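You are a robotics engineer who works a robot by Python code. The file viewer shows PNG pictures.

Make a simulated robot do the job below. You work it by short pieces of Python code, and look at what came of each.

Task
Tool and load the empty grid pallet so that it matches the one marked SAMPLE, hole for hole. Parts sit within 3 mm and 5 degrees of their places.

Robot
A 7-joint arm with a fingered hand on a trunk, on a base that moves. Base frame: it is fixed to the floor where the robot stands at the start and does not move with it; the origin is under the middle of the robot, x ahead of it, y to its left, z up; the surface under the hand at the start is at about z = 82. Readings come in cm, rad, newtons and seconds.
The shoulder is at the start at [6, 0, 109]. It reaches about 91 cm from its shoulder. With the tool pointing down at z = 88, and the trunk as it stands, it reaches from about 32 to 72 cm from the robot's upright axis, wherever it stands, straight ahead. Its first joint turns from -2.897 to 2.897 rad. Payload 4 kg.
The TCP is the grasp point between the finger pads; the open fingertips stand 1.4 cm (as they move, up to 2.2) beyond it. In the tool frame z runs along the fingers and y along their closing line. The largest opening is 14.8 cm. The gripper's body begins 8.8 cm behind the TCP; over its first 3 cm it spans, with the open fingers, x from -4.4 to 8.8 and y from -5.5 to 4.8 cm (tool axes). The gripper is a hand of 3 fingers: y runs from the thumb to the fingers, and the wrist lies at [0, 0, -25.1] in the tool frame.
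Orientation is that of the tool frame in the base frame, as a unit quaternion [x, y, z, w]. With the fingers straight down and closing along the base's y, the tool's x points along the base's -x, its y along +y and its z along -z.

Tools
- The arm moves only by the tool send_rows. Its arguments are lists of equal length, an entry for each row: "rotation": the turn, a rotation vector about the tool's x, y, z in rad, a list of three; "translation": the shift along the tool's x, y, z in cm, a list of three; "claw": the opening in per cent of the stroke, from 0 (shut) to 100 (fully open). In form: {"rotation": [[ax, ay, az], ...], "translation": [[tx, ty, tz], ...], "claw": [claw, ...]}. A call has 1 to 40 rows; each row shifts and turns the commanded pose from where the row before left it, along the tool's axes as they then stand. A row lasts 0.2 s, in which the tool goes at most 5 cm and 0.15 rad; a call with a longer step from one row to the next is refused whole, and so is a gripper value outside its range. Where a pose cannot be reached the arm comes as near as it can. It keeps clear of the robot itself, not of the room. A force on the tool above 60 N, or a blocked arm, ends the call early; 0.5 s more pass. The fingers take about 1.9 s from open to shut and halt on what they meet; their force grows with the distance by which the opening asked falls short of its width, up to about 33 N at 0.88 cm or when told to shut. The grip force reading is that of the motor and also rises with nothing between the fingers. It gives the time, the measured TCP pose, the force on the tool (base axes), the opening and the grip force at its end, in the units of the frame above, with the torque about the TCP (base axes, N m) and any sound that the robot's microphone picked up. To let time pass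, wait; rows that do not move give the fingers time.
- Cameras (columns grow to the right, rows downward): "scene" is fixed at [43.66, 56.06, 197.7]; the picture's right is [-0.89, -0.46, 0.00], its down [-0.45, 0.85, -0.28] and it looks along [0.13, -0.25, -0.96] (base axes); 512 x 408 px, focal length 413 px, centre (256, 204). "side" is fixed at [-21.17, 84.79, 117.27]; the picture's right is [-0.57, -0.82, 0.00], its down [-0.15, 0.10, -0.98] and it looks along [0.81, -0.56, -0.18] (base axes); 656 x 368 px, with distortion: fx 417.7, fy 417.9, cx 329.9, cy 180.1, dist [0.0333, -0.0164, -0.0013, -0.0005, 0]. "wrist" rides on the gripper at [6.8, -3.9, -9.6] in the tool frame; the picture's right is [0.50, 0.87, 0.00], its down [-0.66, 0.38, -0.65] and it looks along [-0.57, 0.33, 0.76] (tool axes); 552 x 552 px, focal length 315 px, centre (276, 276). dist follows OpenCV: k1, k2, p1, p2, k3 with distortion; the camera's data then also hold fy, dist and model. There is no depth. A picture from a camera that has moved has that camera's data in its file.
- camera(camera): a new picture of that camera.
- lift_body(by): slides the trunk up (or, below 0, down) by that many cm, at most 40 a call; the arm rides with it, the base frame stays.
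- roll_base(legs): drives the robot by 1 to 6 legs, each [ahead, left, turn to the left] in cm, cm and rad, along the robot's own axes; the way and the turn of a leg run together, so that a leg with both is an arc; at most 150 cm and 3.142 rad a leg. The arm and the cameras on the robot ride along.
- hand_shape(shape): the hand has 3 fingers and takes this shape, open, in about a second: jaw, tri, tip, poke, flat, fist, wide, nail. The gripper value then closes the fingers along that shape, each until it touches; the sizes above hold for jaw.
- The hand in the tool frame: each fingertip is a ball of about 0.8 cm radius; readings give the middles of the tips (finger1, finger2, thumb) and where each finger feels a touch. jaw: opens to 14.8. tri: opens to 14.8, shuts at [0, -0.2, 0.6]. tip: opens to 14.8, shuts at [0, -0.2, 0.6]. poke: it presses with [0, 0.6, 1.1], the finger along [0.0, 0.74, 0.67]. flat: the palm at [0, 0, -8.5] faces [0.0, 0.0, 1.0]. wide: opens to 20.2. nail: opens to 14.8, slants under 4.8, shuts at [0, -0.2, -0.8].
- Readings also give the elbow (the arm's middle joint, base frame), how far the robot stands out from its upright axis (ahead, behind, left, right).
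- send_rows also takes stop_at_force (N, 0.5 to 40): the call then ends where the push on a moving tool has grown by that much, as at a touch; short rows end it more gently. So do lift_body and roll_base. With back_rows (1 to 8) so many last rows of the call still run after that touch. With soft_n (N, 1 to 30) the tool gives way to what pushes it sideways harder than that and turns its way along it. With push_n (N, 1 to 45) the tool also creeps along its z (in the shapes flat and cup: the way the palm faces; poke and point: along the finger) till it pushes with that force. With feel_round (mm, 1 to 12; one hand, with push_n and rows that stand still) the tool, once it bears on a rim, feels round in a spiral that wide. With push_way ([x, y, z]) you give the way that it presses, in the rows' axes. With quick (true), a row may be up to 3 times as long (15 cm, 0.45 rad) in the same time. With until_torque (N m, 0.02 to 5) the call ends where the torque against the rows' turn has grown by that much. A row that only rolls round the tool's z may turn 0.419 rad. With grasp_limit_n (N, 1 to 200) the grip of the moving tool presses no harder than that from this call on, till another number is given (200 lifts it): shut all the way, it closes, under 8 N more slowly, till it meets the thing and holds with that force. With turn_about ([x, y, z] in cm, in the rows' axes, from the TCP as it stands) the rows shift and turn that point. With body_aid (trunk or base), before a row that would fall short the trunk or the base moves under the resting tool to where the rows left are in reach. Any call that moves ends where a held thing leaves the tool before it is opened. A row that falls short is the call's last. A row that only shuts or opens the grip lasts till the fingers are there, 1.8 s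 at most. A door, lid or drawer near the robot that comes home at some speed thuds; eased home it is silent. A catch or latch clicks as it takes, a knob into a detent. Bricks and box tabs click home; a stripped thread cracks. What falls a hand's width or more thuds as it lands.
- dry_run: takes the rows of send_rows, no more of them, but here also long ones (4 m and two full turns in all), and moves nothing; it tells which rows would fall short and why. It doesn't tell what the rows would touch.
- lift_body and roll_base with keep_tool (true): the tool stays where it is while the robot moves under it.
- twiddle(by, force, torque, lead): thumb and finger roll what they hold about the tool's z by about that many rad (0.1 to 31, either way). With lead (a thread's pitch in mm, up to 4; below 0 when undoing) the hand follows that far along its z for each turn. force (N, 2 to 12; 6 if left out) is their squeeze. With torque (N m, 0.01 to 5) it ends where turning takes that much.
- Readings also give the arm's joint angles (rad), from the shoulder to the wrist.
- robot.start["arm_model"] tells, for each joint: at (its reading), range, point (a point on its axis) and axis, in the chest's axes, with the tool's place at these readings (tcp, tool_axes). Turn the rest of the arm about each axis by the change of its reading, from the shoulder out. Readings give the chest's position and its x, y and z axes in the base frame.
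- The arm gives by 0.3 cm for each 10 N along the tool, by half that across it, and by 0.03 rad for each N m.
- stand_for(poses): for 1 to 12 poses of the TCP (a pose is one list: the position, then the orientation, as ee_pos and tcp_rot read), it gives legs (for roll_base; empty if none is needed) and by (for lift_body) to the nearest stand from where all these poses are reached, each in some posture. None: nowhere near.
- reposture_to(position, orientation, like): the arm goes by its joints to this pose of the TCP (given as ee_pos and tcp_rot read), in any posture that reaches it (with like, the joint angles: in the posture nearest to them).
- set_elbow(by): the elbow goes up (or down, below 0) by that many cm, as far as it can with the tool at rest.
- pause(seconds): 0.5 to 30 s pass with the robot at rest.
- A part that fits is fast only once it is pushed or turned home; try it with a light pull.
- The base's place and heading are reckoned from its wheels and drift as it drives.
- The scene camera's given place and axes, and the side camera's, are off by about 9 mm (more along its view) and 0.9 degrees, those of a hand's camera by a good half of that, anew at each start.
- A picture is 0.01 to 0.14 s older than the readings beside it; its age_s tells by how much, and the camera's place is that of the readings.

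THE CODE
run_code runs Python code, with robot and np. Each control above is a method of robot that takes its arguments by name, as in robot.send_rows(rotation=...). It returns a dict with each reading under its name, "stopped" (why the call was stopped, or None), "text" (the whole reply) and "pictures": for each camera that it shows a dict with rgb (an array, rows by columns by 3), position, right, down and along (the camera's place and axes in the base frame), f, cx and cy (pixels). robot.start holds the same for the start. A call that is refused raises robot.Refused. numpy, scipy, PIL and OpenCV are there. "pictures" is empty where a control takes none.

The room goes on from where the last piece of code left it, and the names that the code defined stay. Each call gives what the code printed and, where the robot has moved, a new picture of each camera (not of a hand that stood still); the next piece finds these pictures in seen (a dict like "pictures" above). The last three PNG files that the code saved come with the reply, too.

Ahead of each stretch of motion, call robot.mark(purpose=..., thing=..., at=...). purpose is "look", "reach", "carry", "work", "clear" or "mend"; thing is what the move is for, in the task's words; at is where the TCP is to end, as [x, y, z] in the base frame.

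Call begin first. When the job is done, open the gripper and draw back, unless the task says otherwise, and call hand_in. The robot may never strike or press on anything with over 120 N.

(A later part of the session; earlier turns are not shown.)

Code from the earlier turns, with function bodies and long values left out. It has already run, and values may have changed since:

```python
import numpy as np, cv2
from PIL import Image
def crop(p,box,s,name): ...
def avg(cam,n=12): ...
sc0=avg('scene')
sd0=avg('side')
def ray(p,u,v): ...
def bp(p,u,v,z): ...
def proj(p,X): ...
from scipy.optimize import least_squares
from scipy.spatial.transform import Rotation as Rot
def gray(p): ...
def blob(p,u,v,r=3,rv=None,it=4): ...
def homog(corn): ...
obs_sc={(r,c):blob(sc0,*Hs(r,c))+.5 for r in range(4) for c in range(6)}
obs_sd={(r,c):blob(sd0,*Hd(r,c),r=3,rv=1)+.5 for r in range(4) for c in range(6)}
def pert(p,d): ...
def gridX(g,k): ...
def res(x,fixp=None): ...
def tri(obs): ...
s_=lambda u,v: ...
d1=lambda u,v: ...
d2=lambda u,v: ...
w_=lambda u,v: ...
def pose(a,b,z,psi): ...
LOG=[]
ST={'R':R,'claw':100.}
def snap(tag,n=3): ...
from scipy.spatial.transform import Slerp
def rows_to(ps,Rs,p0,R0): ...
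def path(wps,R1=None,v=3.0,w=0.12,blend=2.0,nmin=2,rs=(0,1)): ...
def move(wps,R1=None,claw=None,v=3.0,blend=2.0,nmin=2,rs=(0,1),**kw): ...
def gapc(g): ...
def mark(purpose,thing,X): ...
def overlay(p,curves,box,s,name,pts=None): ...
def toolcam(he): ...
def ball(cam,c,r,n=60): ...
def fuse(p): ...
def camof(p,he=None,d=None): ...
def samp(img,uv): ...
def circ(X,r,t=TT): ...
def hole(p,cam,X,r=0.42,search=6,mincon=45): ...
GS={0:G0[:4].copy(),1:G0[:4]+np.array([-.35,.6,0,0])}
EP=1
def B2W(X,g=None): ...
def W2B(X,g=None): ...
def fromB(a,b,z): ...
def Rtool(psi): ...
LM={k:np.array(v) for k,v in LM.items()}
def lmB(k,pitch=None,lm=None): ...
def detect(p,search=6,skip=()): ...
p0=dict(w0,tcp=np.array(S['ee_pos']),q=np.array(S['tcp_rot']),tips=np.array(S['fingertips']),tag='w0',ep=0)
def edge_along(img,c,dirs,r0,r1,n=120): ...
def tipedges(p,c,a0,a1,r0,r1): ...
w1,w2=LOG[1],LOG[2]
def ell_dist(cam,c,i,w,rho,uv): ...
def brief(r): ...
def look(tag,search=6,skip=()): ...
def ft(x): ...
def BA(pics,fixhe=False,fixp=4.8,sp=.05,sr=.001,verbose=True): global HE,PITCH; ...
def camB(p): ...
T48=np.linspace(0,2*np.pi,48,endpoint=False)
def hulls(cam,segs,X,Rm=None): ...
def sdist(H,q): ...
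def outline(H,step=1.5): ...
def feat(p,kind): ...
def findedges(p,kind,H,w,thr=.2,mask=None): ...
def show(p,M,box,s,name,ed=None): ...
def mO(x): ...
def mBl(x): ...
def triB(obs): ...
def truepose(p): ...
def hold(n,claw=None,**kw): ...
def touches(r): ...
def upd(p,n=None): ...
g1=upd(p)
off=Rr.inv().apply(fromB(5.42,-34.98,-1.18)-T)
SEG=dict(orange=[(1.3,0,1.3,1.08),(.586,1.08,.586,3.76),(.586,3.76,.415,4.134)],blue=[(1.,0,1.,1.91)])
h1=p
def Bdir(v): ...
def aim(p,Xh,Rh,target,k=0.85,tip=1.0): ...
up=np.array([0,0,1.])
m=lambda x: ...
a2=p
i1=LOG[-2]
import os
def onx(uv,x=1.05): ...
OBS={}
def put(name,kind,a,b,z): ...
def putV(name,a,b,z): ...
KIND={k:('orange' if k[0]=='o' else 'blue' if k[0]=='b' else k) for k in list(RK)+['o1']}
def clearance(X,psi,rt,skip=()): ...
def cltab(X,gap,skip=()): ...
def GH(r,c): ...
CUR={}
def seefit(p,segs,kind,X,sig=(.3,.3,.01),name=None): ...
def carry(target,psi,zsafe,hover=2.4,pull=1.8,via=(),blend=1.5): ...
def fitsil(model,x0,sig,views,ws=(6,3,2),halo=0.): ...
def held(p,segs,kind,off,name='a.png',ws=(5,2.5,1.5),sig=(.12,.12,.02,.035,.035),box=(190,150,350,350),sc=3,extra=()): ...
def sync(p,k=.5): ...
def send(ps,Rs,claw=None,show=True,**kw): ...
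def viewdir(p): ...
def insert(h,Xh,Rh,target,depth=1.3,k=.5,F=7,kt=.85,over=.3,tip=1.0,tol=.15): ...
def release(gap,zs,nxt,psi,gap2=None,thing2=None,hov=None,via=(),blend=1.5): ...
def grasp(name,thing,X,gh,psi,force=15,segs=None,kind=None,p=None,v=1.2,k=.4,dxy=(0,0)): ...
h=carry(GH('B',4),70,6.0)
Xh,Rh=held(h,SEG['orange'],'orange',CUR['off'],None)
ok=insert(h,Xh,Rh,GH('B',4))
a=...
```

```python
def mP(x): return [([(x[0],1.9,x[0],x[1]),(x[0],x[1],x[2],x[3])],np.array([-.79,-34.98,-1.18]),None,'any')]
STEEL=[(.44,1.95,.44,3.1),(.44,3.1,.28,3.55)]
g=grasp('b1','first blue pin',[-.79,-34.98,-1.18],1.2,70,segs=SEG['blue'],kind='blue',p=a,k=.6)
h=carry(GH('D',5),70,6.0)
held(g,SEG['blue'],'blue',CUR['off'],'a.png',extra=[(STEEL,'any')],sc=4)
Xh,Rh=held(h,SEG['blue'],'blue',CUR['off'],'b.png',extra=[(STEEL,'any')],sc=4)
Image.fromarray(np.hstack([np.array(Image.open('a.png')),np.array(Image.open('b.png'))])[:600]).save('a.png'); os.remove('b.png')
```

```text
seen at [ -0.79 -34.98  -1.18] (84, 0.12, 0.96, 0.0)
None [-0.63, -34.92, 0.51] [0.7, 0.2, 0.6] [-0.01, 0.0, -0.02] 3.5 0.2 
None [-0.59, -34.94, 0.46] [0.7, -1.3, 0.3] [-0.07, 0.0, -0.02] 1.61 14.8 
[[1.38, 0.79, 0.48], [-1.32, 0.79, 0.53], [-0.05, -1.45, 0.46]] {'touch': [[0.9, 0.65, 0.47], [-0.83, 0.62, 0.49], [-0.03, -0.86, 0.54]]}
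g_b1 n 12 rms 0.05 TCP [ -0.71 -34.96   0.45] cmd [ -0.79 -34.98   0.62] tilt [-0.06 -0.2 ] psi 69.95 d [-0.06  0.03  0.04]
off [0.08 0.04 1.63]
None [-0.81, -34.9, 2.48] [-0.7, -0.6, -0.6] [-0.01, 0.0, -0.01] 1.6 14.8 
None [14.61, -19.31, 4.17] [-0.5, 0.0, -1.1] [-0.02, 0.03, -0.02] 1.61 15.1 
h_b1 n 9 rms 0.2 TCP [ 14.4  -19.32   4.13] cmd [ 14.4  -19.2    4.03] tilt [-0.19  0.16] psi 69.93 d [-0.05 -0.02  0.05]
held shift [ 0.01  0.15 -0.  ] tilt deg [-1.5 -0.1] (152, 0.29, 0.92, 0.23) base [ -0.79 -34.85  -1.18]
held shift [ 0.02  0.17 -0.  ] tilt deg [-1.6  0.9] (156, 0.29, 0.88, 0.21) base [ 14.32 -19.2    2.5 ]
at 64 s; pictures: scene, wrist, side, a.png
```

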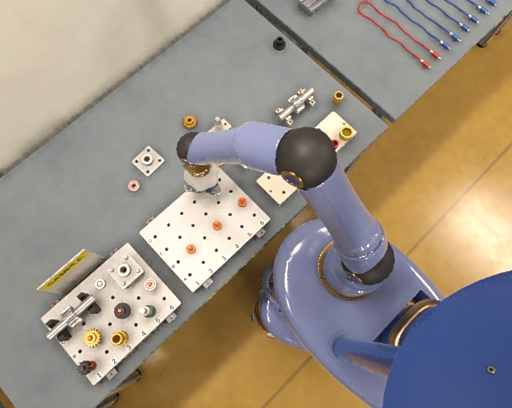

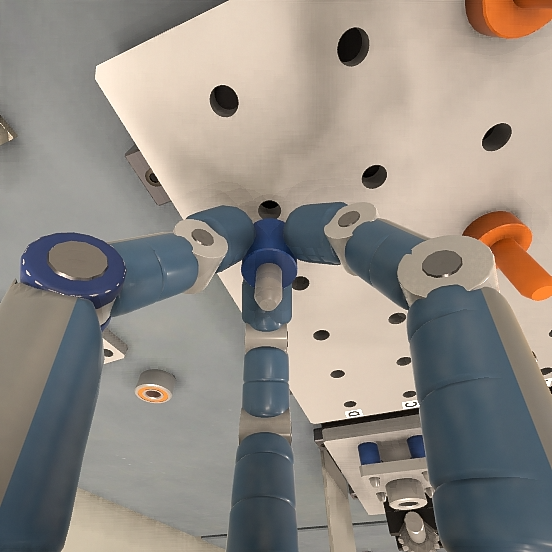

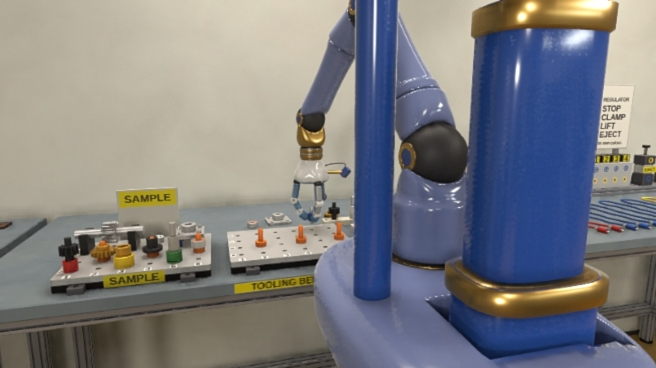

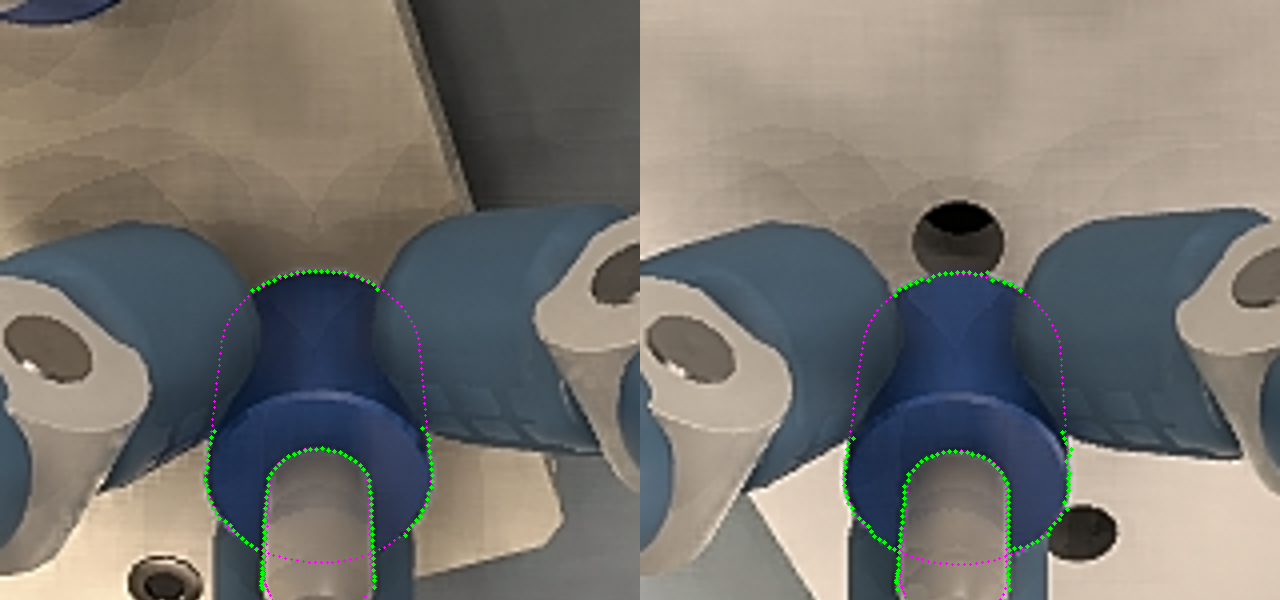

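```python
def heldpose(extra=(),name=None,**kw):
    Xg,Rg=held(CUR['g'],CUR['segs'],CUR['kind'],CUR['off'],None,extra=extra,**kw)
    Xh,Rh=held(CUR['h'],CUR['segs'],CUR['kind'],CUR['off'],name,extra=extra,**kw)
    vg,vh=viewdir(CUR['g']),viewdir(CUR['h']); bias=np.clip(.6*(Xg-CUR['X'])@vg,-.12,.12)
    lat=lambda v:np.array([-v[1],v[0],0]); tb=.6*Rot.from_matrix(Rg).as_rotvec()@lat(vg)
    return Xh-(bias-.05)*vh,Rot.from_rotvec(Rot.from_matrix(Rh).as_rotvec()-tb*lat(vh)).as_matrix()
EX=[(STEEL,'any')]
Xh,Rh=heldpose(EX); ok=insert(h,Xh,Rh,GH('D',5)); print(ok)
if ok:
    print(cltab([-.79,-40.18,.6],3.4,['b2']))
    release(3.4,6.8,(-.79,-40.18,5.0),70,thing2='second blue pin')
    print(cltab(GH('C',5)+[0,0,1.7],3.2))
    g=grasp('b2','second blue pin',[-.79,-40.18,-1.18],1.25,70,segs=SEG['blue'],kind='blue',k=.5)
    h=carry(GH('C',5),85,6.0)
    Xh,Rh=heldpose(EX)
```

```text
held shift [ 0.01  0.15 -0.  ] tilt deg [-1.5 -0.1] (152, 0.29, 0.92, 0.23) base [ -0.79 -34.85  -1.18]
held shift [ 0.02  0.17 -0.  ] tilt deg [-1.6  0.9] (156, 0.29, 0.88, 0.21) base [ 14.32 -19.2    2.5 ]
None [14.49, -19.18, 3.31] [-0.3, 0.1, -0.7] [0.01, -0.01, -0.02] 1.61 15.3 
p_b1 n 8 rms 0.27 TCP [ 14.46 -19.27   3.34] cmd [ 14.49 -19.27   3.23] tilt [-0.17 -0.37] psi 69.92 d [ 0.04 -0.08  0.09]
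None [14.67, -19.38, 1.54] [-1.1, 0.4, 5.6] [-0.02, 0.0, -0.01] 1.61 15.2 
i_b1 n 7 rms 0.27 TCP [ 14.57 -19.26   1.55] cmd [ 14.49 -19.27   1.33] tilt [-0.19 -0.34] psi 69.9 d [0.04 0.04 0.04]
over seat by -0.08 {'touch': [[0.95, 0.56, 0.54], [-0.79, 0.6, 0.55], [-0.03, -0.85, 0.51]]}
True
{-30: 2.4, -20: 1.9, -10: 1.4, 0: 0.9, 10: 0.5, 20: -0.0, 30: -0.2, 40: -0.0, 50: 0.5, 60: 0.9, 70: 1.4, 80: 1.9, 90: 2.4}
None [14.67, -19.37, 1.55] [0.0, 0.7, 0.2] [-0.01, 0.01, 0.0] 3.49 0.1 
None [-0.8, -40.07, 4.81] [-0.4, 0.1, 1.0] [-0.02, -0.03, -0.02] 3.51 0.1 
{-30: 0.6, -20: 0.2, -10: -0.3, 0: -0.5, 10: -0.3, 20: 0.2, 30: 0.6, 40: 1.1, 50: 1.6, 60: 2.1, 70: 1.6, 80: 1.1, 90: 0.6}
a_b2 n 9 rms 0.07 TCP [ -0.88 -40.06   4.89] cmd [ -0.79 -40.18   5.  ] tilt [-0.06 -0.12] psi 70.02 d [-0.03 -0.    0.03]
seen at [ -0.78 -40.18  -1.18] (86, 0.15, 0.92, 0.0)
None [-0.65, -40.18, 0.6] [-0.7, -0.2, 0.5] [-0.02, 0.01, 0.04] 3.51 0.1 
None [-0.62, -40.19, 0.6] [0.4, -1.0, -0.5] [-0.05, 0.01, 0.02] 1.67 11.1 
[[1.44, 0.73, 0.52], [-1.27, 0.86, 0.41], [0.05, -1.37, 0.6]] {'touch': [[0.97, 0.64, 0.43], [-0.79, 0.6, 0.48], [-0.02, -0.79, 0.6]]}
g_b2 n 7 rms 0.05 TCP [ -0.69 -40.17   0.75] cmd [ -0.78 -40.18   0.67] tilt [-0.14 -0.08] psi 69.93 d [-0.03  0.05  0.04]
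off [0.08 0.05 1.94]
None [-0.68, -40.23, 2.67] [-0.3, -0.6, -0.8] [0.0, 0.03, 0.01] 1.6 10.2 
None [9.54, -19.16, 4.25] [0.3, 1.6, -0.1] [0.0, 0.01, 0.01] 1.66 10.5 
h_b2 n 8 rms 0.19 TCP [  9.56 -19.16   4.32] cmd [  9.6  -19.2    4.34] tilt [-0.02  0.14] psi 84.96 d [0.02 0.01 0.09]
held shift [-0.05  0.16 -0.  ] tilt deg [-1.6 -1.3] (151, 0.32, 0.91, 0.29) base [ -0.8  -40.06  -1.18]
held shift [-0.07  0.15 -0.01] tilt deg [-1.7  0.1] (152, 0.32, 0.89, 0.2) base [  9.4  -19.09   2.38]
at 80 s; pictures: scene, wrist, side
```

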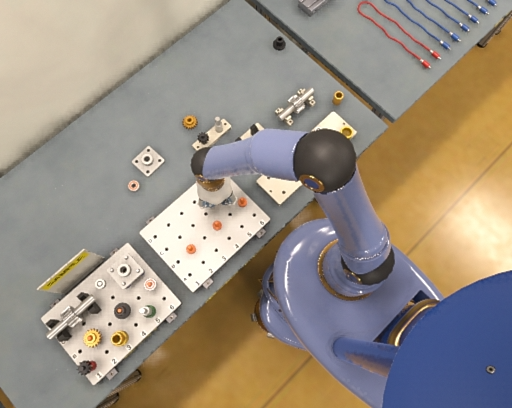

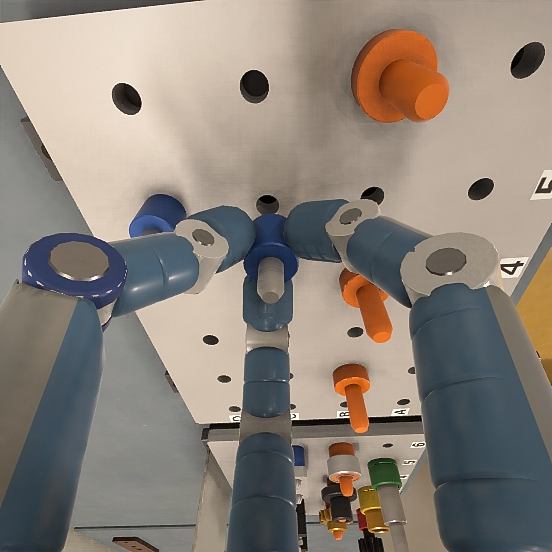

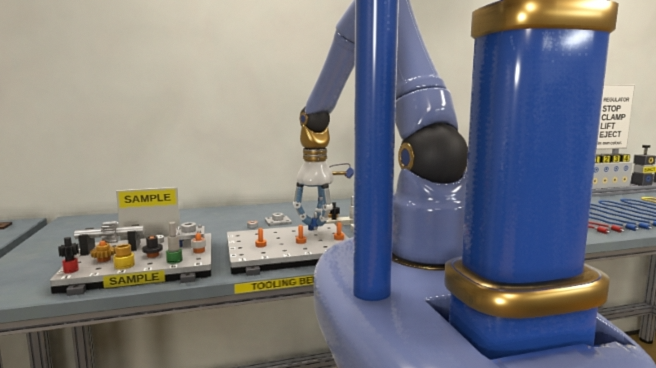

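```python
def bestpsi(X,gap,skip=(),pref=70,need=1.1,lo=-30,hi=85):
    c={s:clearance(X,s,gap/2+.8,skip) for s in range(lo,hi+1,5)}; n=min(need,max(c.values())-.05)
    s=min((s for s in c if c[s]>=n),key=lambda s:abs(s-pref)); print('psi',s,'clear',round(c[s],2)); return s
ok=insert(h,Xh,Rh,GH('C',5)); print(ok)
if ok:
    ps_=bestpsi([-.79,-45.38,.6],3.4,['b3'])
    release(3.1,6.8,(-.79,-45.38,5.0),ps_,gap2=3.4,thing2='third blue pin')
    g=grasp('b3','third blue pin',[-.79,-45.38,-1.18],1.25,ps_,segs=SEG['blue'],kind='blue',k=.5)
    h=carry(GH('D',6),bestpsi(GH('D',6)+[0,0,1.7],3.2),6.0)
    Xh,Rh=heldpose(EX); ok=insert(h,Xh,Rh,GH('D',6)); print(ok)
if ok:
    ps_=bestpsi([-.79,-50.58,.6],3.4,['b4'])
    release(3.1,6.8,(-.79,-50.58,5.0),ps_,gap2=3.4,thing2='fourth blue pin')
    a=upd(look('a_b4'))
```

```text
None [9.77, -19.17, 3.4] [-0.1, 0.5, 0.5] [-0.02, 0.01, 0.02] 1.66 10.6 
p_b2 n 7 rms 0.16 TCP [  9.74 -19.21   3.52] cmd [  9.76 -19.24   3.54] tilt [ 0.35 -0.5 ] psi 85.0 d [ 0.   -0.03  0.11]
None [9.83, -19.19, 1.73] [-0.2, -0.1, 5.0] [-0.02, -0.05, -0.01] 1.71 14.9 
i_b2 n 8 rms 0.21 TCP [  9.78 -19.19   1.82] cmd [  9.76 -19.24   1.64] tilt [ 0.32 -0.52] psi 84.98 d [ 0.02 -0.03  0.06]
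over seat by -0.12 {'touch': [[0.94, 0.55, 0.49], [-0.8, 0.59, 0.55], [-0.03, -0.88, 0.49]]}
True
psi 70 clear 1.41
None [9.84, -19.19, 1.75] [-1.1, -1.0, 0.3] [-0.02, 0.01, -0.02] 3.12 0.0 
None [-0.8, -45.31, 4.96] [0.1, -0.7, -0.1] [-0.01, -0.03, -0.03] 3.39 0.0 
a_b3 n 10 rms 0.08 TCP [ -0.87 -45.32   4.97] cmd [ -0.79 -45.38   5.  ] tilt [-0.05 -0.24] psi 70.18 d [ 0.   -0.    0.04]
seen at [ -0.78 -45.38  -1.18] (85, 0.12, 0.95, 0.0)
None [-0.62, -45.4, 0.72] [0.4, -0.6, -0.2] [0.01, 0.03, 0.01] 3.39 0.0 
None [-0.64, -45.41, 0.71] [-0.3, 0.6, -0.4] [0.01, 0.01, -0.01] 1.55 10.4 
[[1.31, 0.67, 0.59], [-1.4, 0.78, 0.55], [0.02, -1.39, 0.5]] {'touch': [[0.79, 0.44, 0.64], [-0.92, 0.52, 0.58], [0.03, -0.94, 0.48]]}
g_b3 n 7 rms 0.07 TCP [ -0.71 -45.42   0.75] cmd [ -0.78 -45.38   0.67] tilt [-0.11 -0.24] psi 70.17 d [ 0.01  0.04 -0.  ]
off [0.04 0.08 1.94]
psi 45 clear 1.34
None [-0.62, -45.29, 2.55] [0.3, -0.3, -1.2] [-0.02, 0.03, 0.0] 1.55 10.3 
None [14.58, -24.01, 4.23] [-0.6, -0.6, -0.5] [0.03, -0.02, 0.0] 1.55 10.4 
h_b3 n 2 rms 0.18 TCP [ 14.49 -23.96   4.16] cmd [ 14.4  -24.     4.34] tilt [0.23 0.16] psi 44.94 d [-0.02  0.07 -0.04]
held shift [ 0.07  0.1  -0.  ] tilt deg [-1.2  0.4] (148, 0.32, 0.87, 0.22) base [ -0.72 -45.31  -1.18]
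held shift [ 0.15  0.03 -0.01] tilt deg [-0.5  0.8] (153, 0.32, 0.86, 0.19) base [ 14.55 -23.87   2.22]
None [14.63, -24.02, 3.52] [1.5, -0.2, -0.2] [0.01, 0.01, 0.01] 1.55 10.2 
p_b3 n 2 rms 0.06 TCP [ 14.56 -24.03   3.54] cmd [ 14.37 -24.05   3.54] tilt [0.23 0.1 ] psi 44.83 d [ 0.01 -0.03 -0.01]
stopped in row 5: the force on the tool changed by as much a [14.28, -24.15, 2.74] [0.2, -0.2, 0.3] [0.06, -0.02, 0.0] 1.62 13.4 
i_b3 n 2 rms 0.06 TCP [ 14.25 -24.05   2.73] cmd [ 14.37 -24.05   2.74] tilt [0.26 0.03] psi 44.81 d [ 0.09  0.07 -0.03]
over seat by 0.79 {'touch': [[0.82, 0.46, 0.59], [-0.89, 0.46, 0.5], [-0.03, -0.93, 0.47]]}
False
at 99 s; pictures: scene, wrist, side
```

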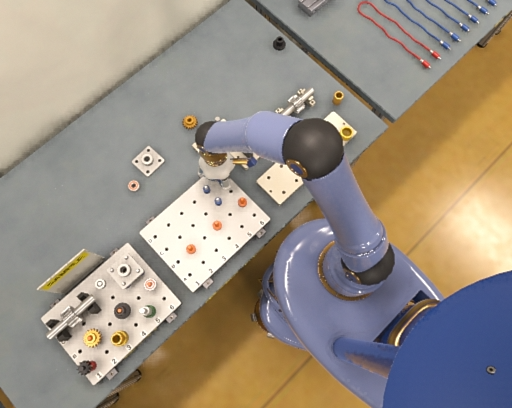

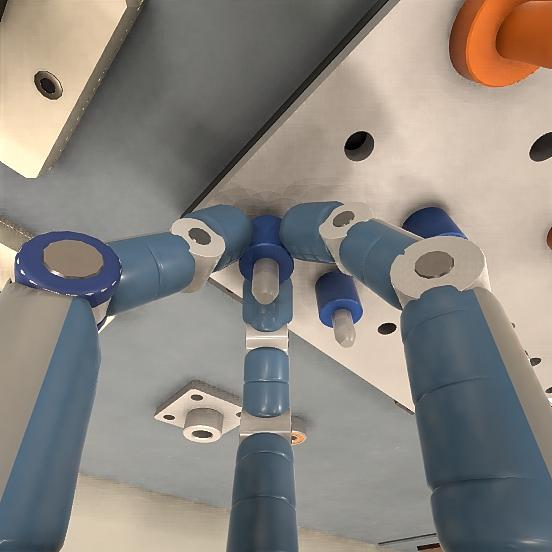

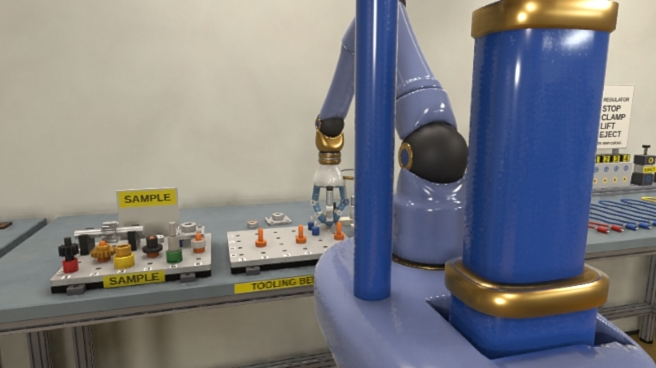

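```python
i=CUR['i']; print(i['obs'].keys())
Xi,Ri=held(i,SEG['blue'],'blue',CUR['off'],'a.png',extra=EX,box=(200,150,400,360),sc=4)
for k,X in [('D5',GH('D',5)),('C5',GH('C',5))]:
    for q in (CUR['h'],i): print(k,seefit(q,SEG['blue'],'blue',X))
```

```text
dict_keys([(2, 5), (3, 3)])
held shift [ 0.17  0.04 -0.  ] tilt deg [0.  0.9] (152, 0.29, 0.88, 0.38) base [ 14.34 -23.94   0.79]
D5 (array([ 14.44724762, -19.14987492,  -0.00177914]), (45, 0.19, 0.98, 0.0))
D5 (array([ 14.48291825, -19.13825532,  -0.00598446]), (82, 0.17, 0.93, 0.0))
C5 (array([  9.58761438, -19.11579895,  -0.00054807]), (74, 0.13, 0.99, 0.0))
C5 (array([  9.61635311, -19.10062229,  -0.00026717]), (59, 0.1, 1.0, 0.0))
at 99 s; pictures: a.png
```

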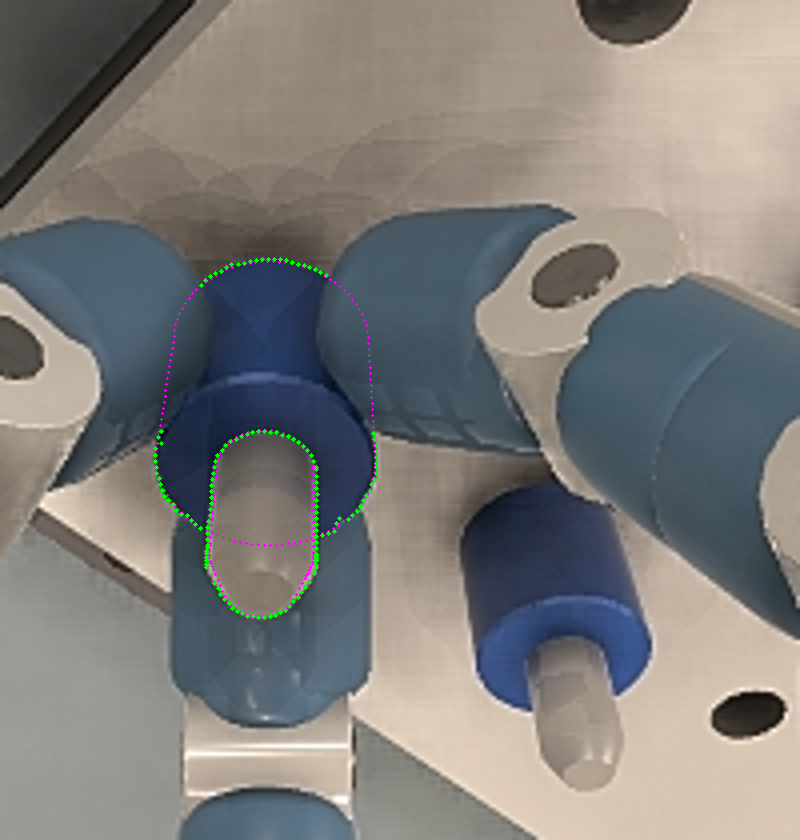

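```python
mark('carry','third blue pin',B2W(GH('D',6)+[0,0,1.94]))
c=ST['cp'].copy(); d=Bdir([.14,.02,0])
r=move([c+d+up*.05,c+d-up*1.05],v=.3,blend=.05,stop_at_force=7)
i=upd(look('i2_b3')); print(truepose(i)[0][2]-GS[EP][2]-CUR['off'][2])
```

```text
None [14.52, -24.06, 1.77] [0.0, 2.1, 3.0] [0.05, 0.0, -0.01] 1.57 15.8 
i2_b3 n 1 rms 0.0 TCP [ 14.41 -24.06   1.89] cmd [ 14.51 -24.03   1.69] tilt [ 0.34 -0.02] psi 44.84 d [-0.  0.  0.]
-0.04315682437712676
at 101 s; pictures: scene, wrist, side
```

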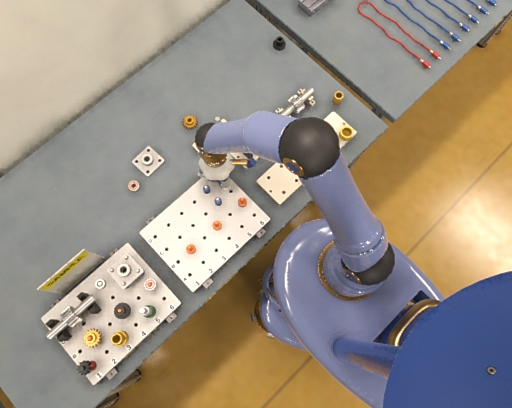

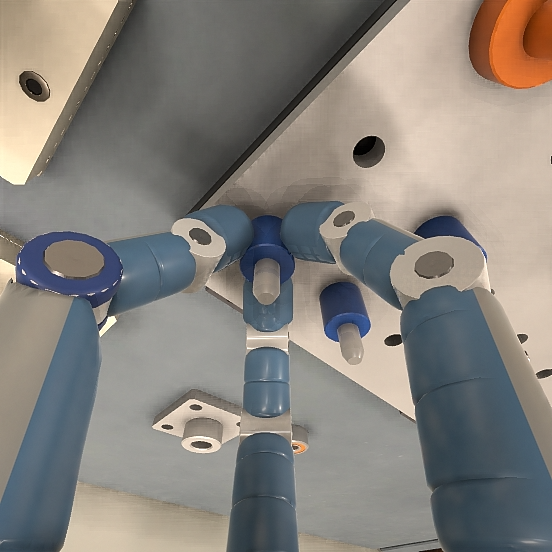

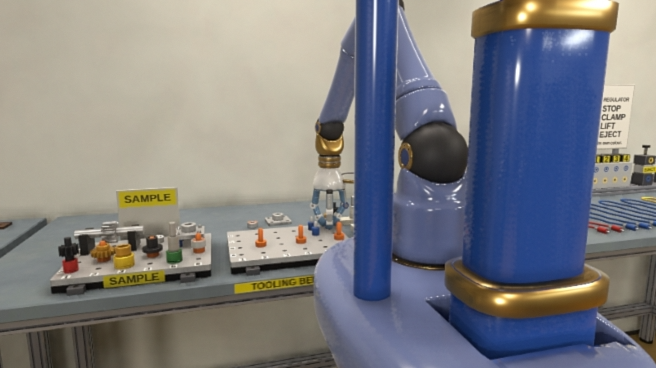

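```python
_hole0=hole
def hole(p,cam,X,r=0.42,search=6,mincon=45):
    h=_hole0(p,cam,X,r*1.1 if r>.4 else r,search,mincon)
    if h is None or r<.4: return h
    c,rad=h; g=gray(p); c0=proj(cam,X)[0]; E_=proj(cam,circ(X,rad))-c0
    if np.linalg.norm(E_,axis=1).min()<4.5: return h
    for it in range(3):
        e=proj(cam,circ(X,rad))-c0; tg=np.roll(e,-1,0)-np.roll(e,1,0); n=np.c_[tg[:,1],-tg[:,0]]; n/=np.linalg.norm(n,axis=1)[:,None]; n*=np.sign((n*e).sum())
        t=np.arange(-2.5,2.51,.25); V=samp(g,c+e[:,None]+n[:,None]*t[None,:,None]); lo=V[:,:3].mean(1); hi=V[:,-3:].mean(1)
        o=(((hi[:,None]-V)/(hi-lo+1e-6)[:,None]).mean(1)-.5)*5.25; A=np.c_[n,(n*e).sum(1)]
        co=np.linalg.lstsq(A,o,rcond=None)[0]; c=c+co[:2]; rad*=1+co[2]
    return (c,rad) if np.std(o-A@co)<.35 else None
for q in LOG: detect(q,3,skip=list(LM))
use=[q for q in LOG if len(q['obs'])>=4]; print(len(use))
BA(use,sp=.06); print([round(float(np.sqrt(np.mean((proj(camof(q),B2W(np.array([lmB(k) for k in q['obs']]),GS[q['ep']]))-np.array(list(q['obs'].values())))**2))),2) for q in use])
D=np.array([q['d'] for q in use]); print(D.std(0).round(4))
def insert(h,Xh,Rh,target,depth=.9,k=.4,F=7,kt=.85,over=.3,tip=.8,tol=.15,retry=True):
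    Tg,Rg_=aim(h,Xh-.05*viewdir(h),Rh,target,kt,tip); sync(h,k)
    r=move([Tg+up*(depth+.45)],Rg_,v=.6,nmin=4)
    q=upd(look('p_'+CUR['name'])); sync(q,.45)
    r=move([Tg+up*(depth+.2),Tg-up*over],v=.45,blend=.1,stop_at_force=F)
    i=upd(look('i_'+CUR['name'])); dz=truepose(i)[0][2]-Tg[2]; print('over seat by',round(dz,2),'xy err',(W2B(truepose(i)[0])-W2B(Tg))[:2].round(2)); CUR.update(i=i,Tg=Tg)
    return dz<tol
ps_=bestpsi([-.79,-50.58,.6],3.4,['b4'])
release(3.1,6.8,(-.79,-50.58,5.0),ps_,gap2=3.4,thing2='fourth blue pin')
g=grasp('b4','fourth blue pin',[-.79,-50.58,-1.18],1.25,ps_,segs=SEG['blue'],kind='blue',k=.4)
print(cltab(GH('C',6)+[0,0,1.7],3.0))
h=carry(GH('C',6),bestpsi(GH('C',6)+[0,0,1.7],3.0),6.0)
Xh,Rh=heldpose(EX)
```

```text
29
HE [-0.5211, 0.6457, 0.7002, 0.0037, 0.004, -0.0051] pitch 4.8 {0: [62.6549, 51.499, 84.9293, -0.3257], 1: [62.5821, 51.7018, 84.7912, -0.3232]}
[0.09, 0.05, 0.06, 0.05, 0.06, 0.05, 0.06, 0.06, 0.07, 0.04, 0.05, 0.04, 0.07, 0.06, 0.04, 0.05, 0.06, 0.05, 0.05, 0.06, 0.1, 0.08, 0.06, 0.08, 0.05, 0.06, 0.09, 0.07, 0.06]
[0.0303 0.0376 0.0309 0.0005 0.0004 0.0006]
psi 75 clear 1.33
None [14.54, -24.14, 1.7] [-1.0, -0.5, 0.2] [-0.03, 0.03, 0.02] 3.21 0.1 
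None [-0.7, -50.77, 5.18] [-0.4, -0.5, 0.3] [0.0, -0.02, 0.04] 3.49 0.1 
a_b4 n 7 rms 0.07 TCP [ -0.76 -50.68   5.13] cmd [ -0.79 -50.58   5.  ] tilt [0.12 0.16] psi 75.06 d [ 0.    0.04 -0.04]
seen at [ -0.76 -50.6   -1.18] (83, 0.12, 0.99, 0.0)
None [-0.8, -50.47, 0.45] [-0.5, -0.3, -0.5] [0.01, -0.02, -0.03] 3.49 0.2 
None [-0.82, -50.5, 0.41] [0.2, 0.5, -0.1] [-0.01, 0.03, -0.01] 1.66 15.7 
[[1.27, 0.62, 0.6], [-1.25, 0.79, 0.52], [0.03, -1.65, 0.59]] {'touch': [[0.65, 0.4, 0.57], [-0.94, 0.51, 0.52], [-0.12, -1.14, 0.48]]}
g_b4 n 3 rms 0.05 TCP [ -0.86 -50.47   0.54] cmd [ -0.76 -50.6    0.67] tilt [0.11 0.17] psi 75.0 d [ 0.07 -0.    0.06]
off [ 0.02 -0.16  1.72]
{-30: -0.4, -20: -0.2, -10: -0.2, 0: -0.4, 10: -0.2, 20: 0.3, 30: 0.6, 40: 0.0, 50: -0.6, 60: -0.9, 70: -0.6, 80: -0.2, 90: -0.4}
psi 30 clear 0.56
None [-0.83, -50.69, 2.44] [0.4, 0.4, -0.6] [-0.01, 0.01, -0.01] 1.75 14.5 
None [9.68, -24.22, 4.24] [-0.4, -0.1, 0.2] [0.05, -0.01, 0.0] 1.77 10.4 
h_b4 n 3 rms 0.16 TCP [  9.61 -24.26   4.09] cmd [  9.6  -24.     4.12] tilt [0.07 0.07] psi 29.82 d [ 0.06 -0.07 -0.07]
held shift [ 0.06  0.1  -0.01] tilt deg [0.1 1.7] (162, 0.29, 0.91, 0.09) base [ -0.73 -50.5   -1.19]
held shift [ 0.19  0.03 -0.  ] tilt deg [0.3 0.4] (148, 0.35, 0.83, 0.23) base [  9.78 -24.39   2.36]
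at 114 s; pictures: scene, wrist, side
```

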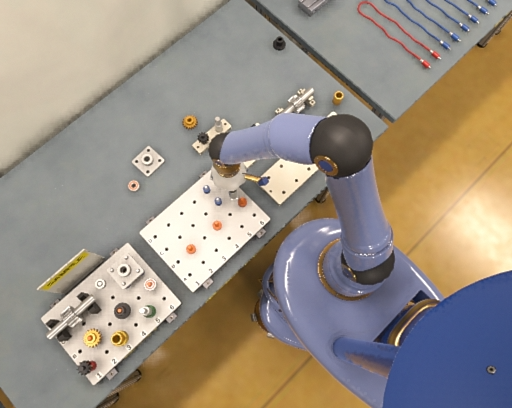

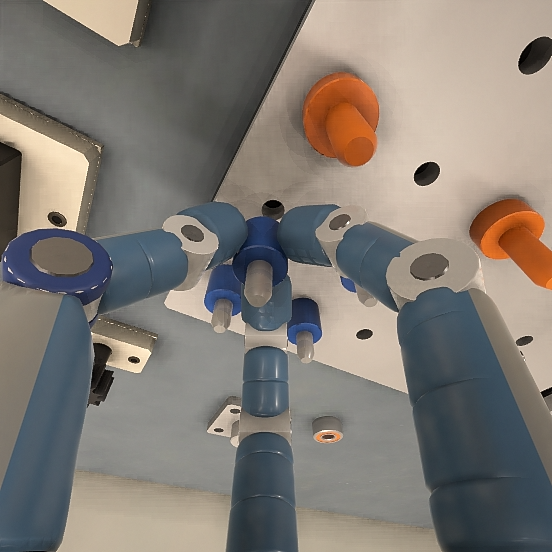

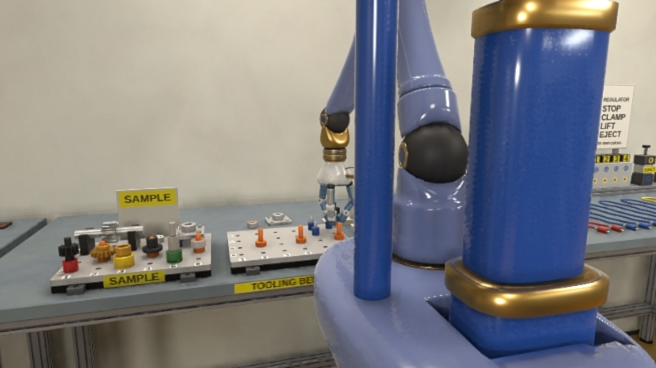

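```python
ok=insert(h,Xh,Rh,GH('C',6)); print(ok)
def Vpts(L,t,H,hv,wf):
    "corner points of a V block about its base centre"
    return {(sa,sb,k):np.array([sa*x,sb*t/2,z]) for sa in(-1,1) for sb in(-1,1) for k,(x,z) in dict(b=(L/2,0),t=(L/2,H),i=(L/2-wf,H),v=(0,hv)).items()}
def Vedges(V):
    E=[]
    for sa in(-1,1):
        for k in 'btiv': E.append((V[sa,-1,k],V[sa,1,k]))
        for sb in(-1,1): E+=[(V[sa,sb,'b'],V[sa,sb,'t']),(V[sa,sb,'t'],V[sa,sb,'i']),(V[sa,sb,'i'],V[sa,sb,'v'])]
    for sb in(-1,1): E.append((V[-1,sb,'b'],V[1,sb,'b']))
    return E
w2u=lambda u,v:(w2,(110+u/4.5,160+v/4.5)); a2u=lambda u,v:(a2,(u/3.2,110+v/3.2)); w1u=lambda u,v:(w1,(210+u/4,170+v/4))
for n,o in dict(frontBotL=[w2u(604,381),a2u(604,578)],frontTopL=[w2u(588,541),a2u(556,759)],frontTopR=[w2u(505,511),a2u(503,706)],innerL=[w2u(565,571),a2u(510,770)],vL=[w2u(525,570),a2u(446,712)],vR=[w2u(455,541),a2u(398,657)],botR=[w2u(535,355),w1u(400,324)],backTopL=[w2u(455,736),w1u(345,555)],backTopR=[w2u(378,707),w1u(303,541)],
   v2fbR=[w1u(236,244),a2u(372,272)],v2fbL=[w1u(275,262),a2u(428,346)],v2btR=[w1u(134,467),w2u(56,595)],v2btL=[w1u(180,486),w2u(143,625)]).items():
    X,e=triB(o); print(n,X.round(2),e)
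```

```text
None [9.36, -23.92, 2.98] [0.3, 0.7, -1.1] [0.02, 0.0, -0.01] 1.77 10.1 
p_b4 n 2 rms 0.03 TCP [  9.39 -23.92   3.07] cmd [  9.49 -23.83   3.08] tilt [-0.29 -0.36] psi 29.95 d [ 0.06 -0.05  0.1 ]
None [9.49, -23.68, 1.62] [-0.8, -0.1, 3.1] [-0.04, -0.01, -0.01] 1.76 13.7 
i_b4 n 2 rms 0.05 TCP [  9.5  -23.78   1.63] cmd [  9.49 -23.83   1.43] tilt [-0.3  -0.39] psi 29.92 d [ 0.03 -0.03 -0.02]
over seat by -0.1 xy err [0.01 0.05]
True
frontBotL [ 13.27 -34.78  -1.23] [0.31, 0.42]
frontTopL [ 13.3  -34.65   3.33] [0.37, 0.54]
frontTopR [ 13.46 -36.13   3.24] [0.56, 0.85]
innerL [ 14.17 -34.69   3.35] [0.17, 0.26]
vL [ 16.08 -34.83   1.61] [0.29, 0.43]
vR [ 16.33 -36.21   1.29] [0.01, 0.01]
botR [ 13.06 -36.29  -0.81] [0.26, 0.17]
backTopL [ 19.21 -34.67   3.34] [0.02, 0.02]
backTopR [ 19.28 -36.22   3.33] [0.78, 0.53]
v2fbR [ 12.74 -42.44  -0.3 ] [0.41, 1.05]
v2fbL [ 12.76 -41.05  -0.36] [0.07, 0.16]
v2btR [ 19.14 -42.27   3.4 ] [0.2, 0.3]
v2btL [ 19.07 -40.73   3.46] [0.05, 0.08]
at 117 s; pictures: scene, wrist, side
```

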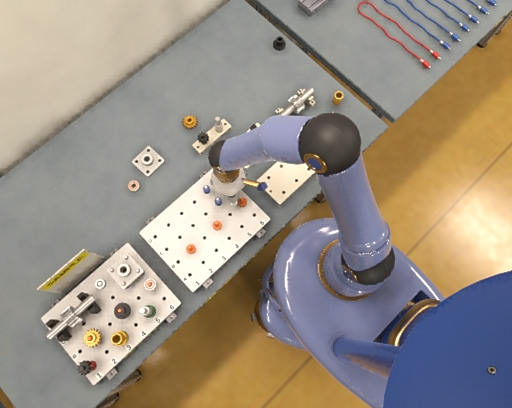

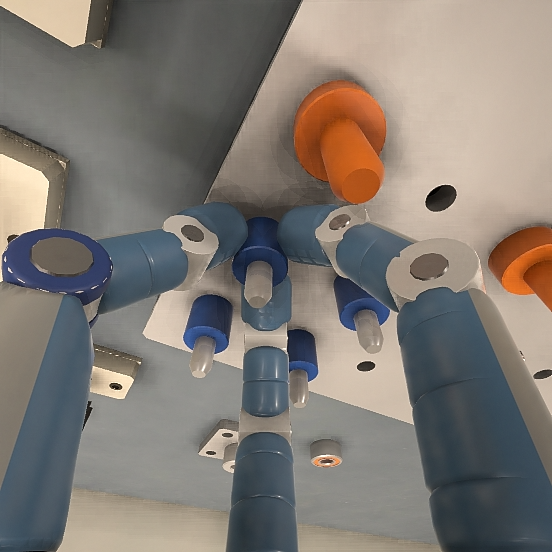

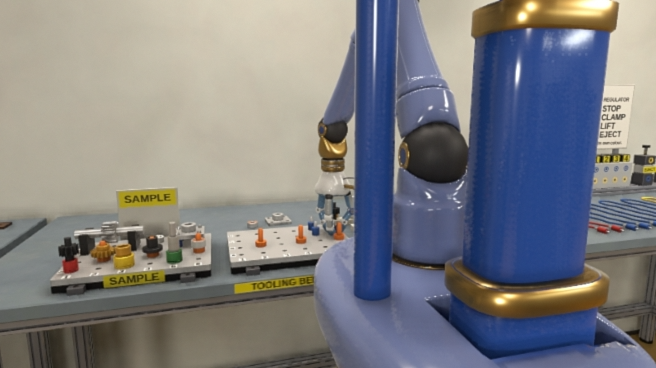

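```python
def hulls(cam,segs,X,Rm=None):
    out=[]
    for s in segs:
        Q=s if isinstance(s,np.ndarray) else np.r_[circ([0,0,s[1]],s[0],T48),circ([0,0,s[3]],s[2],T48)]
        if Rm is not None: Q=Q@Rm.T
        uv=proj(cam,Q+X); i=cv2.convexHull(uv.astype(np.float32),returnPoints=False)[:,0]; out.append(uv[i])
    return out
def Vsegs(L,t,H,hv,wf):
    pr=lambda xz:np.array([[x,s*t/2,z] for x,z in xz for s in(-1,1)],float)
    return [pr([(-L/2,0),(L/2,0),(L/2,hv),(-L/2,hv)])]+[pr([(s*L/2,0),(s*L/2,H),(s*(L/2-wf),H),(0,hv),(0,0)]) for s in(-1,1)]
Rz_=lambda t:Rot.from_euler('z',t).as_matrix()
def mV(x): return [(Vsegs(*x[6:11]),np.array([x[3*i],x[3*i+1],-1.18]),Rz_(x[3*i+2]),'dark') for i in range(2)]
byt={q['tag']:q for q in LOG}
xv,st,ed=fitsil(mV,[16.25,-35.45,0,16.25,-41.5,0,5.95,1.55,4.52,2.55,.87],[.3,.3,.03]*2+[.2]*5,[(w1,[0,1]),(w2,[0]),(a2,[0]),(byt['a_o3'],[0]),(p0,[1])],(3,2,1.5),halo=.2); print(xv.round(3),st)
VS=Vsegs(*xv[6:11])
# fixed cameras in the bench frame
def fitcam(p,obs,extra=[]):
    c=dict(p); g=GS[0]; o=W2B(np.zeros(3),g); c.update(position=W2B(p['position'],g),**{k:W2B(p[k],g)-o for k in('right','down','along')})
    X=np.array([lmB(k) for k in obs]+[e[0] for e in extra]); U=np.array(list(obs.values())+[e[1] for e in extra]); W=np.r_[np.ones(len(obs))/.12,np.ones(len(extra))/.4][:,None]
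    r=least_squares(lambda d:np.r_[((proj(pert(c,d),X)-U)*W).ravel(),d[:3]/1.,d[3:]/.015],np.zeros(6)); print(r.x.round(3),np.abs(r.fun[:-6]).mean().round(2)); return pert(c,r.x)
scB=fitcam(sc0,obs_sc,[((5.41,-55.8,.2),s_(938,498)[1]),((-.79,-55.8,1.03),s_(1010,555)[1]),((-.79,-61,1.03),s_(1062,506)[1]),((5.41,-50.6,1.03),s_(886,543)[1])])
sdB=fitcam(sd0,obs_sd,[((5.41,-55.8,.2),d2(816,376)[1]),((-.79,-55.8,1.03),d2(923,404)[1]),((-.79,-61,1.03),d2(1068,384)[1]),((5.42,-34.98,2.95),d2(238,343)[1])])
sh={(0,1):(520,791),(0,3):(695,628),(0,5):(865,470),(1,0):(360,789),(1,2):(539,625),(1,4):(711,467),(2,3):(556,464)}
SP=np.array([bp(scB,*(blob(sc0,20+u/6-.5,220+v/6-.5)+.5),0)-lmB(k) for k,(u,v) in sh.items()]); print(SP.round(2)); SO=SP.mean(0)
def cylb(r,y0,y1): return np.array([[r*np.cos(t),y,r*np.sin(t)] for t in T48 for y in(y0,y1)])
M=[(VS,SO+[12,0,0],None),(VS,SO+[12,-9.6,0],None),(SEG['white'],SO+GH('D',4),None)]
overlay(sc0,[outline(hulls(scB,*m),.6)[0] for m in M],(40,270,115,350),11,'a.png')
show(byt['a_o3'],mV(xv),(60,260,240,420),4,'b.png')
```

```text
[ 16.202 -35.496  -0.003  16.174 -41.497  -0.004   5.898   1.568   4.612   2.61    0.939] (1107, 0.22, 0.94, -0.21)
[-0.664 -0.929 -0.93  -0.013  0.01  -0.006] 0.52
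[-0.16  -0.046  0.059  0.001 -0.009  0.004] 0.56
[[-0.   32.84  0.  ]
 [ 0.01 32.94  0.  ]
 [ 0.   32.97  0.  ]
 [-0.   32.83  0.  ]
 [ 0.   32.87  0.  ]
 [-0.02 32.92  0.  ]
 [-0.01 32.91  0.  ]]
at 117 s; pictures: a.png, b.png
```

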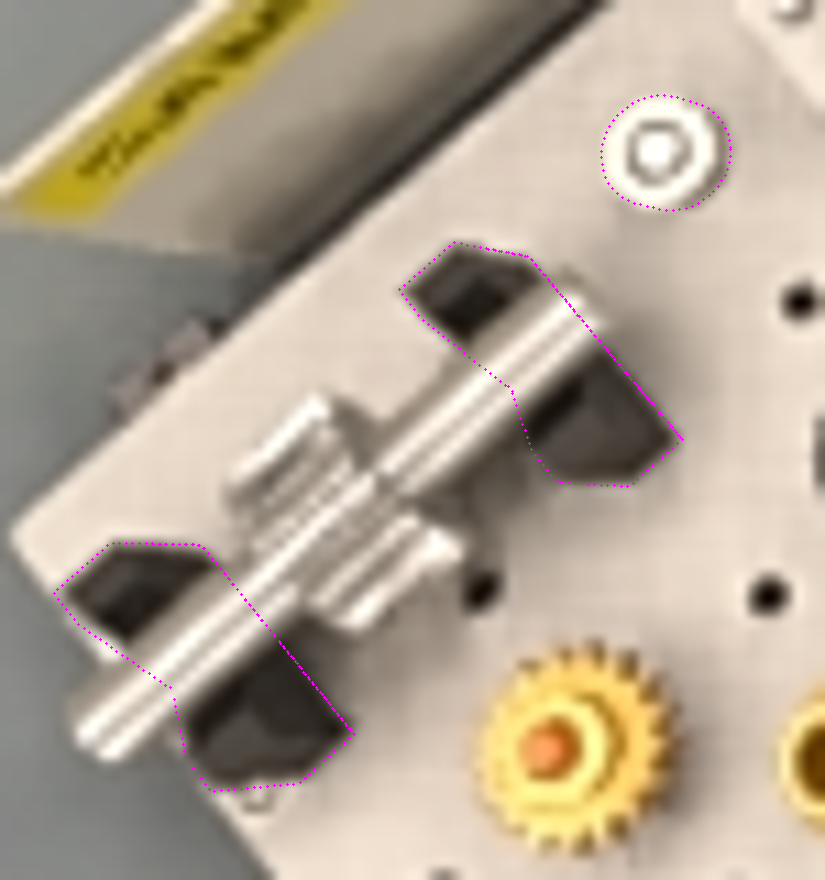

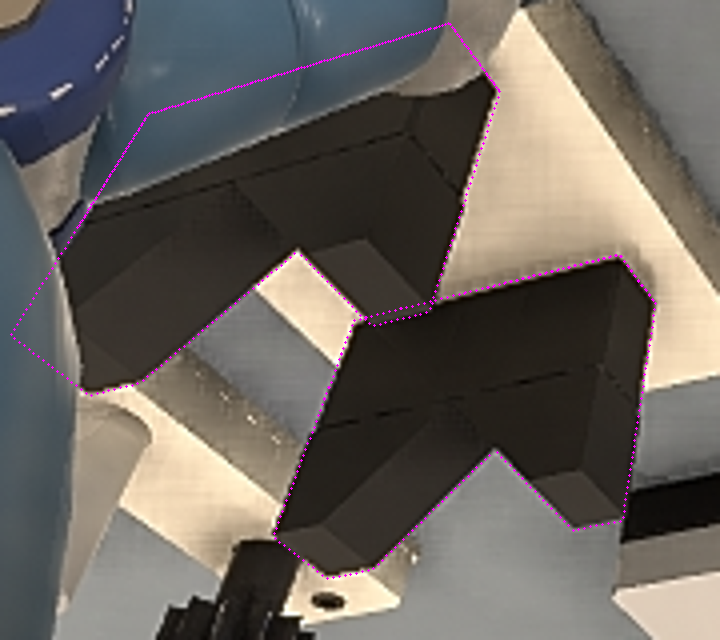

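```python
putV('v1',16.2,-35.5,-1.18); putV('v2',16.18,-41.5,-1.18)
print(clearance([16.18,-40.75,1.2],30,3.1,['v2']),clearance([12,-8.85,2.4],30,3.1))
release(2.9,7.0,(16.18,-40.75,6.0),30,gap2=4.8,thing2='first V-block')
a=upd(look('a_v2'))
x,st=seefit(a,VS,'dark',[16.18,-41.5,-1.18],name='a.png'); print(x.round(2),st)
```

```text
1.1757259107682945 1.788084498418479
None [9.69, -23.77, 1.65] [-0.6, 0.4, 0.6] [0.05, 0.03, 0.02] 2.78 0.0 
None [16.38, -40.75, 6.02] [0.9, 0.3, -0.4] [0.0, -0.01, 0.02] 4.86 0.0 
a_v2 n 0 rms None TCP [ 16.35 -40.76   6.  ] cmd [ 16.18 -40.75   6.  ] tilt [ 0.09 -0.05] psi 29.97 d [0. 0. 0.]
[ 16.24 -41.55  -1.15] (397, 0.23, 0.93, 0.0)
at 121 s; pictures: scene, wrist, side, a.png
```

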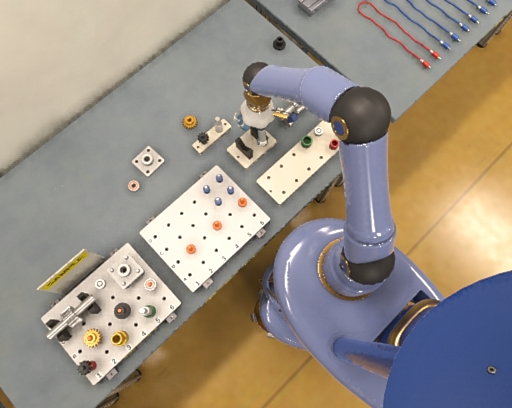

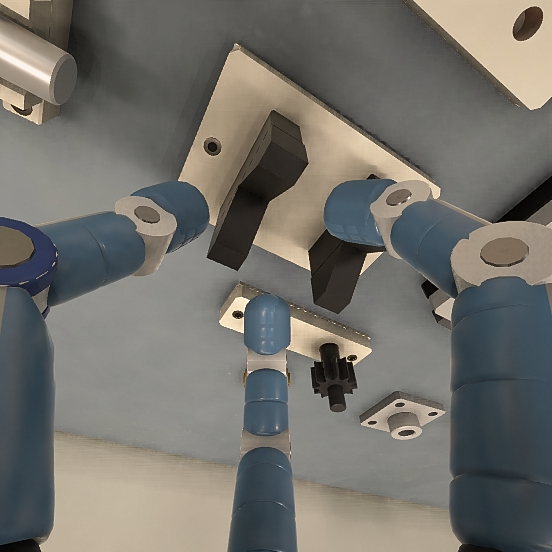

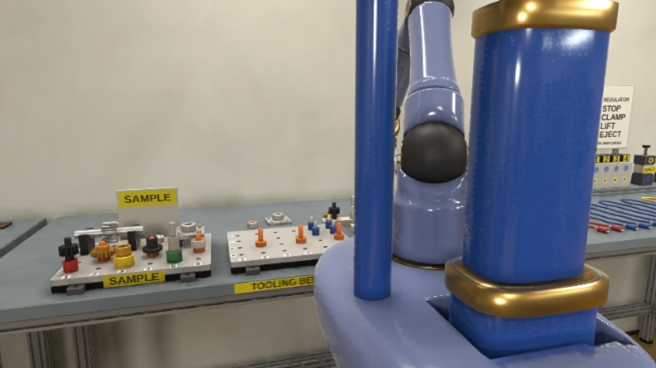

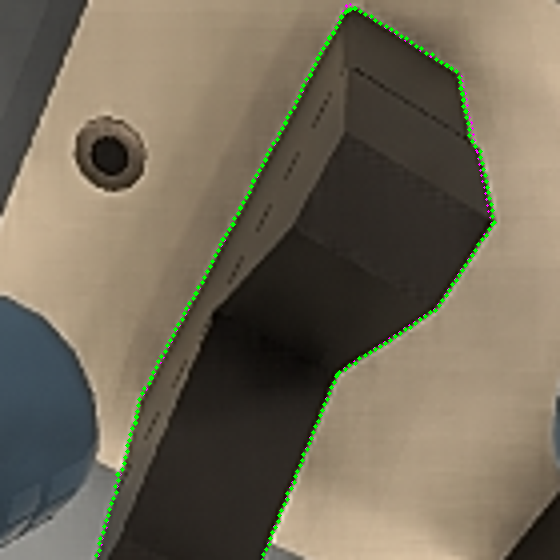

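```python
g=grasp('v2','first V-block',[16.18,-41.5,-1.18],1.75,30,force=18,segs=VS,kind='dark',p=a,k=.4,dxy=(0,.72))
def heldV(p,name=None,ws=(6,3,1.5),segs=None,kind='dark',sig=(.2,.2,.05,.05,.04,.05),box=(170,130,370,370),sc=3.5):
    segs=segs or VS
    T,Rr=truepose(p); base=W2B(T+Rr.apply(CUR['off'])); gh=CUR['off'][2]-.6
    R0=(Rot.from_euler('z',-GS[EP][3])*Rr*truepose(CUR['g'])[1].inv()*Rot.from_euler('z',GS[EP][3])).as_matrix()@CUR.get('R0',np.eye(3))
    def m(x):
        Rm=Rot.from_rotvec(x[3:]).as_matrix(); X=base+np.array([0,0,gh])+x[:3]-Rm@np.array([0,0,gh]); return [(segs,X,Rm@R0,kind)]
    x,st,ed=fitsil(m,np.zeros(6),sig,[(p,[0])],ws,halo=.3); M=m(x)
    if name: show(p,M,box,sc,name,ed[0])
    print('shift',x[:3].round(2),'rot deg',np.degrees(Rot.from_matrix(M[0][2]).as_rotvec()).round(1),st,'base',M[0][1].round(2)); return M[0][1],M[0][2]
heldV(g,'a.png')
```

```text
seen at [ 16.24 -41.55  -1.15] (397, 0.23, 0.93, 0.0)
None [16.17, -40.74, 1.2] [-0.2, 0.1, -0.5] [0.01, 0.0, -0.01] 4.86 0.1 
None [16.16, -40.72, 1.23] [-0.1, 0.0, 0.6] [-0.02, -0.02, 0.01] 1.96 0.0 
[[1.08, 0.67, 0.71], [-1.21, 0.7, 0.61], [0.02, -2.42, 0.54]] {'touch': [[1.1, -0.03, 0.7], [-1.27, -0.01, 0.6], [-0.1, -1.58, 0.61]]}
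g_v2 n 0 rms None TCP [ 16.09 -40.69   1.27] cmd [ 16.24 -40.83   1.2 ] tilt [ 0.1  -0.03] psi 29.95 d [0. 0. 0.]
off [-0.15 -0.87  2.42]
shift [-0.08  0.03 -0.02] rot deg [ 0.2 -0.1  0. ] (318, 0.17, 0.91, 0.07) base [ 16.17 -41.52  -1.17]
at 125 s; pictures: scene, wrist, side, a.png
```

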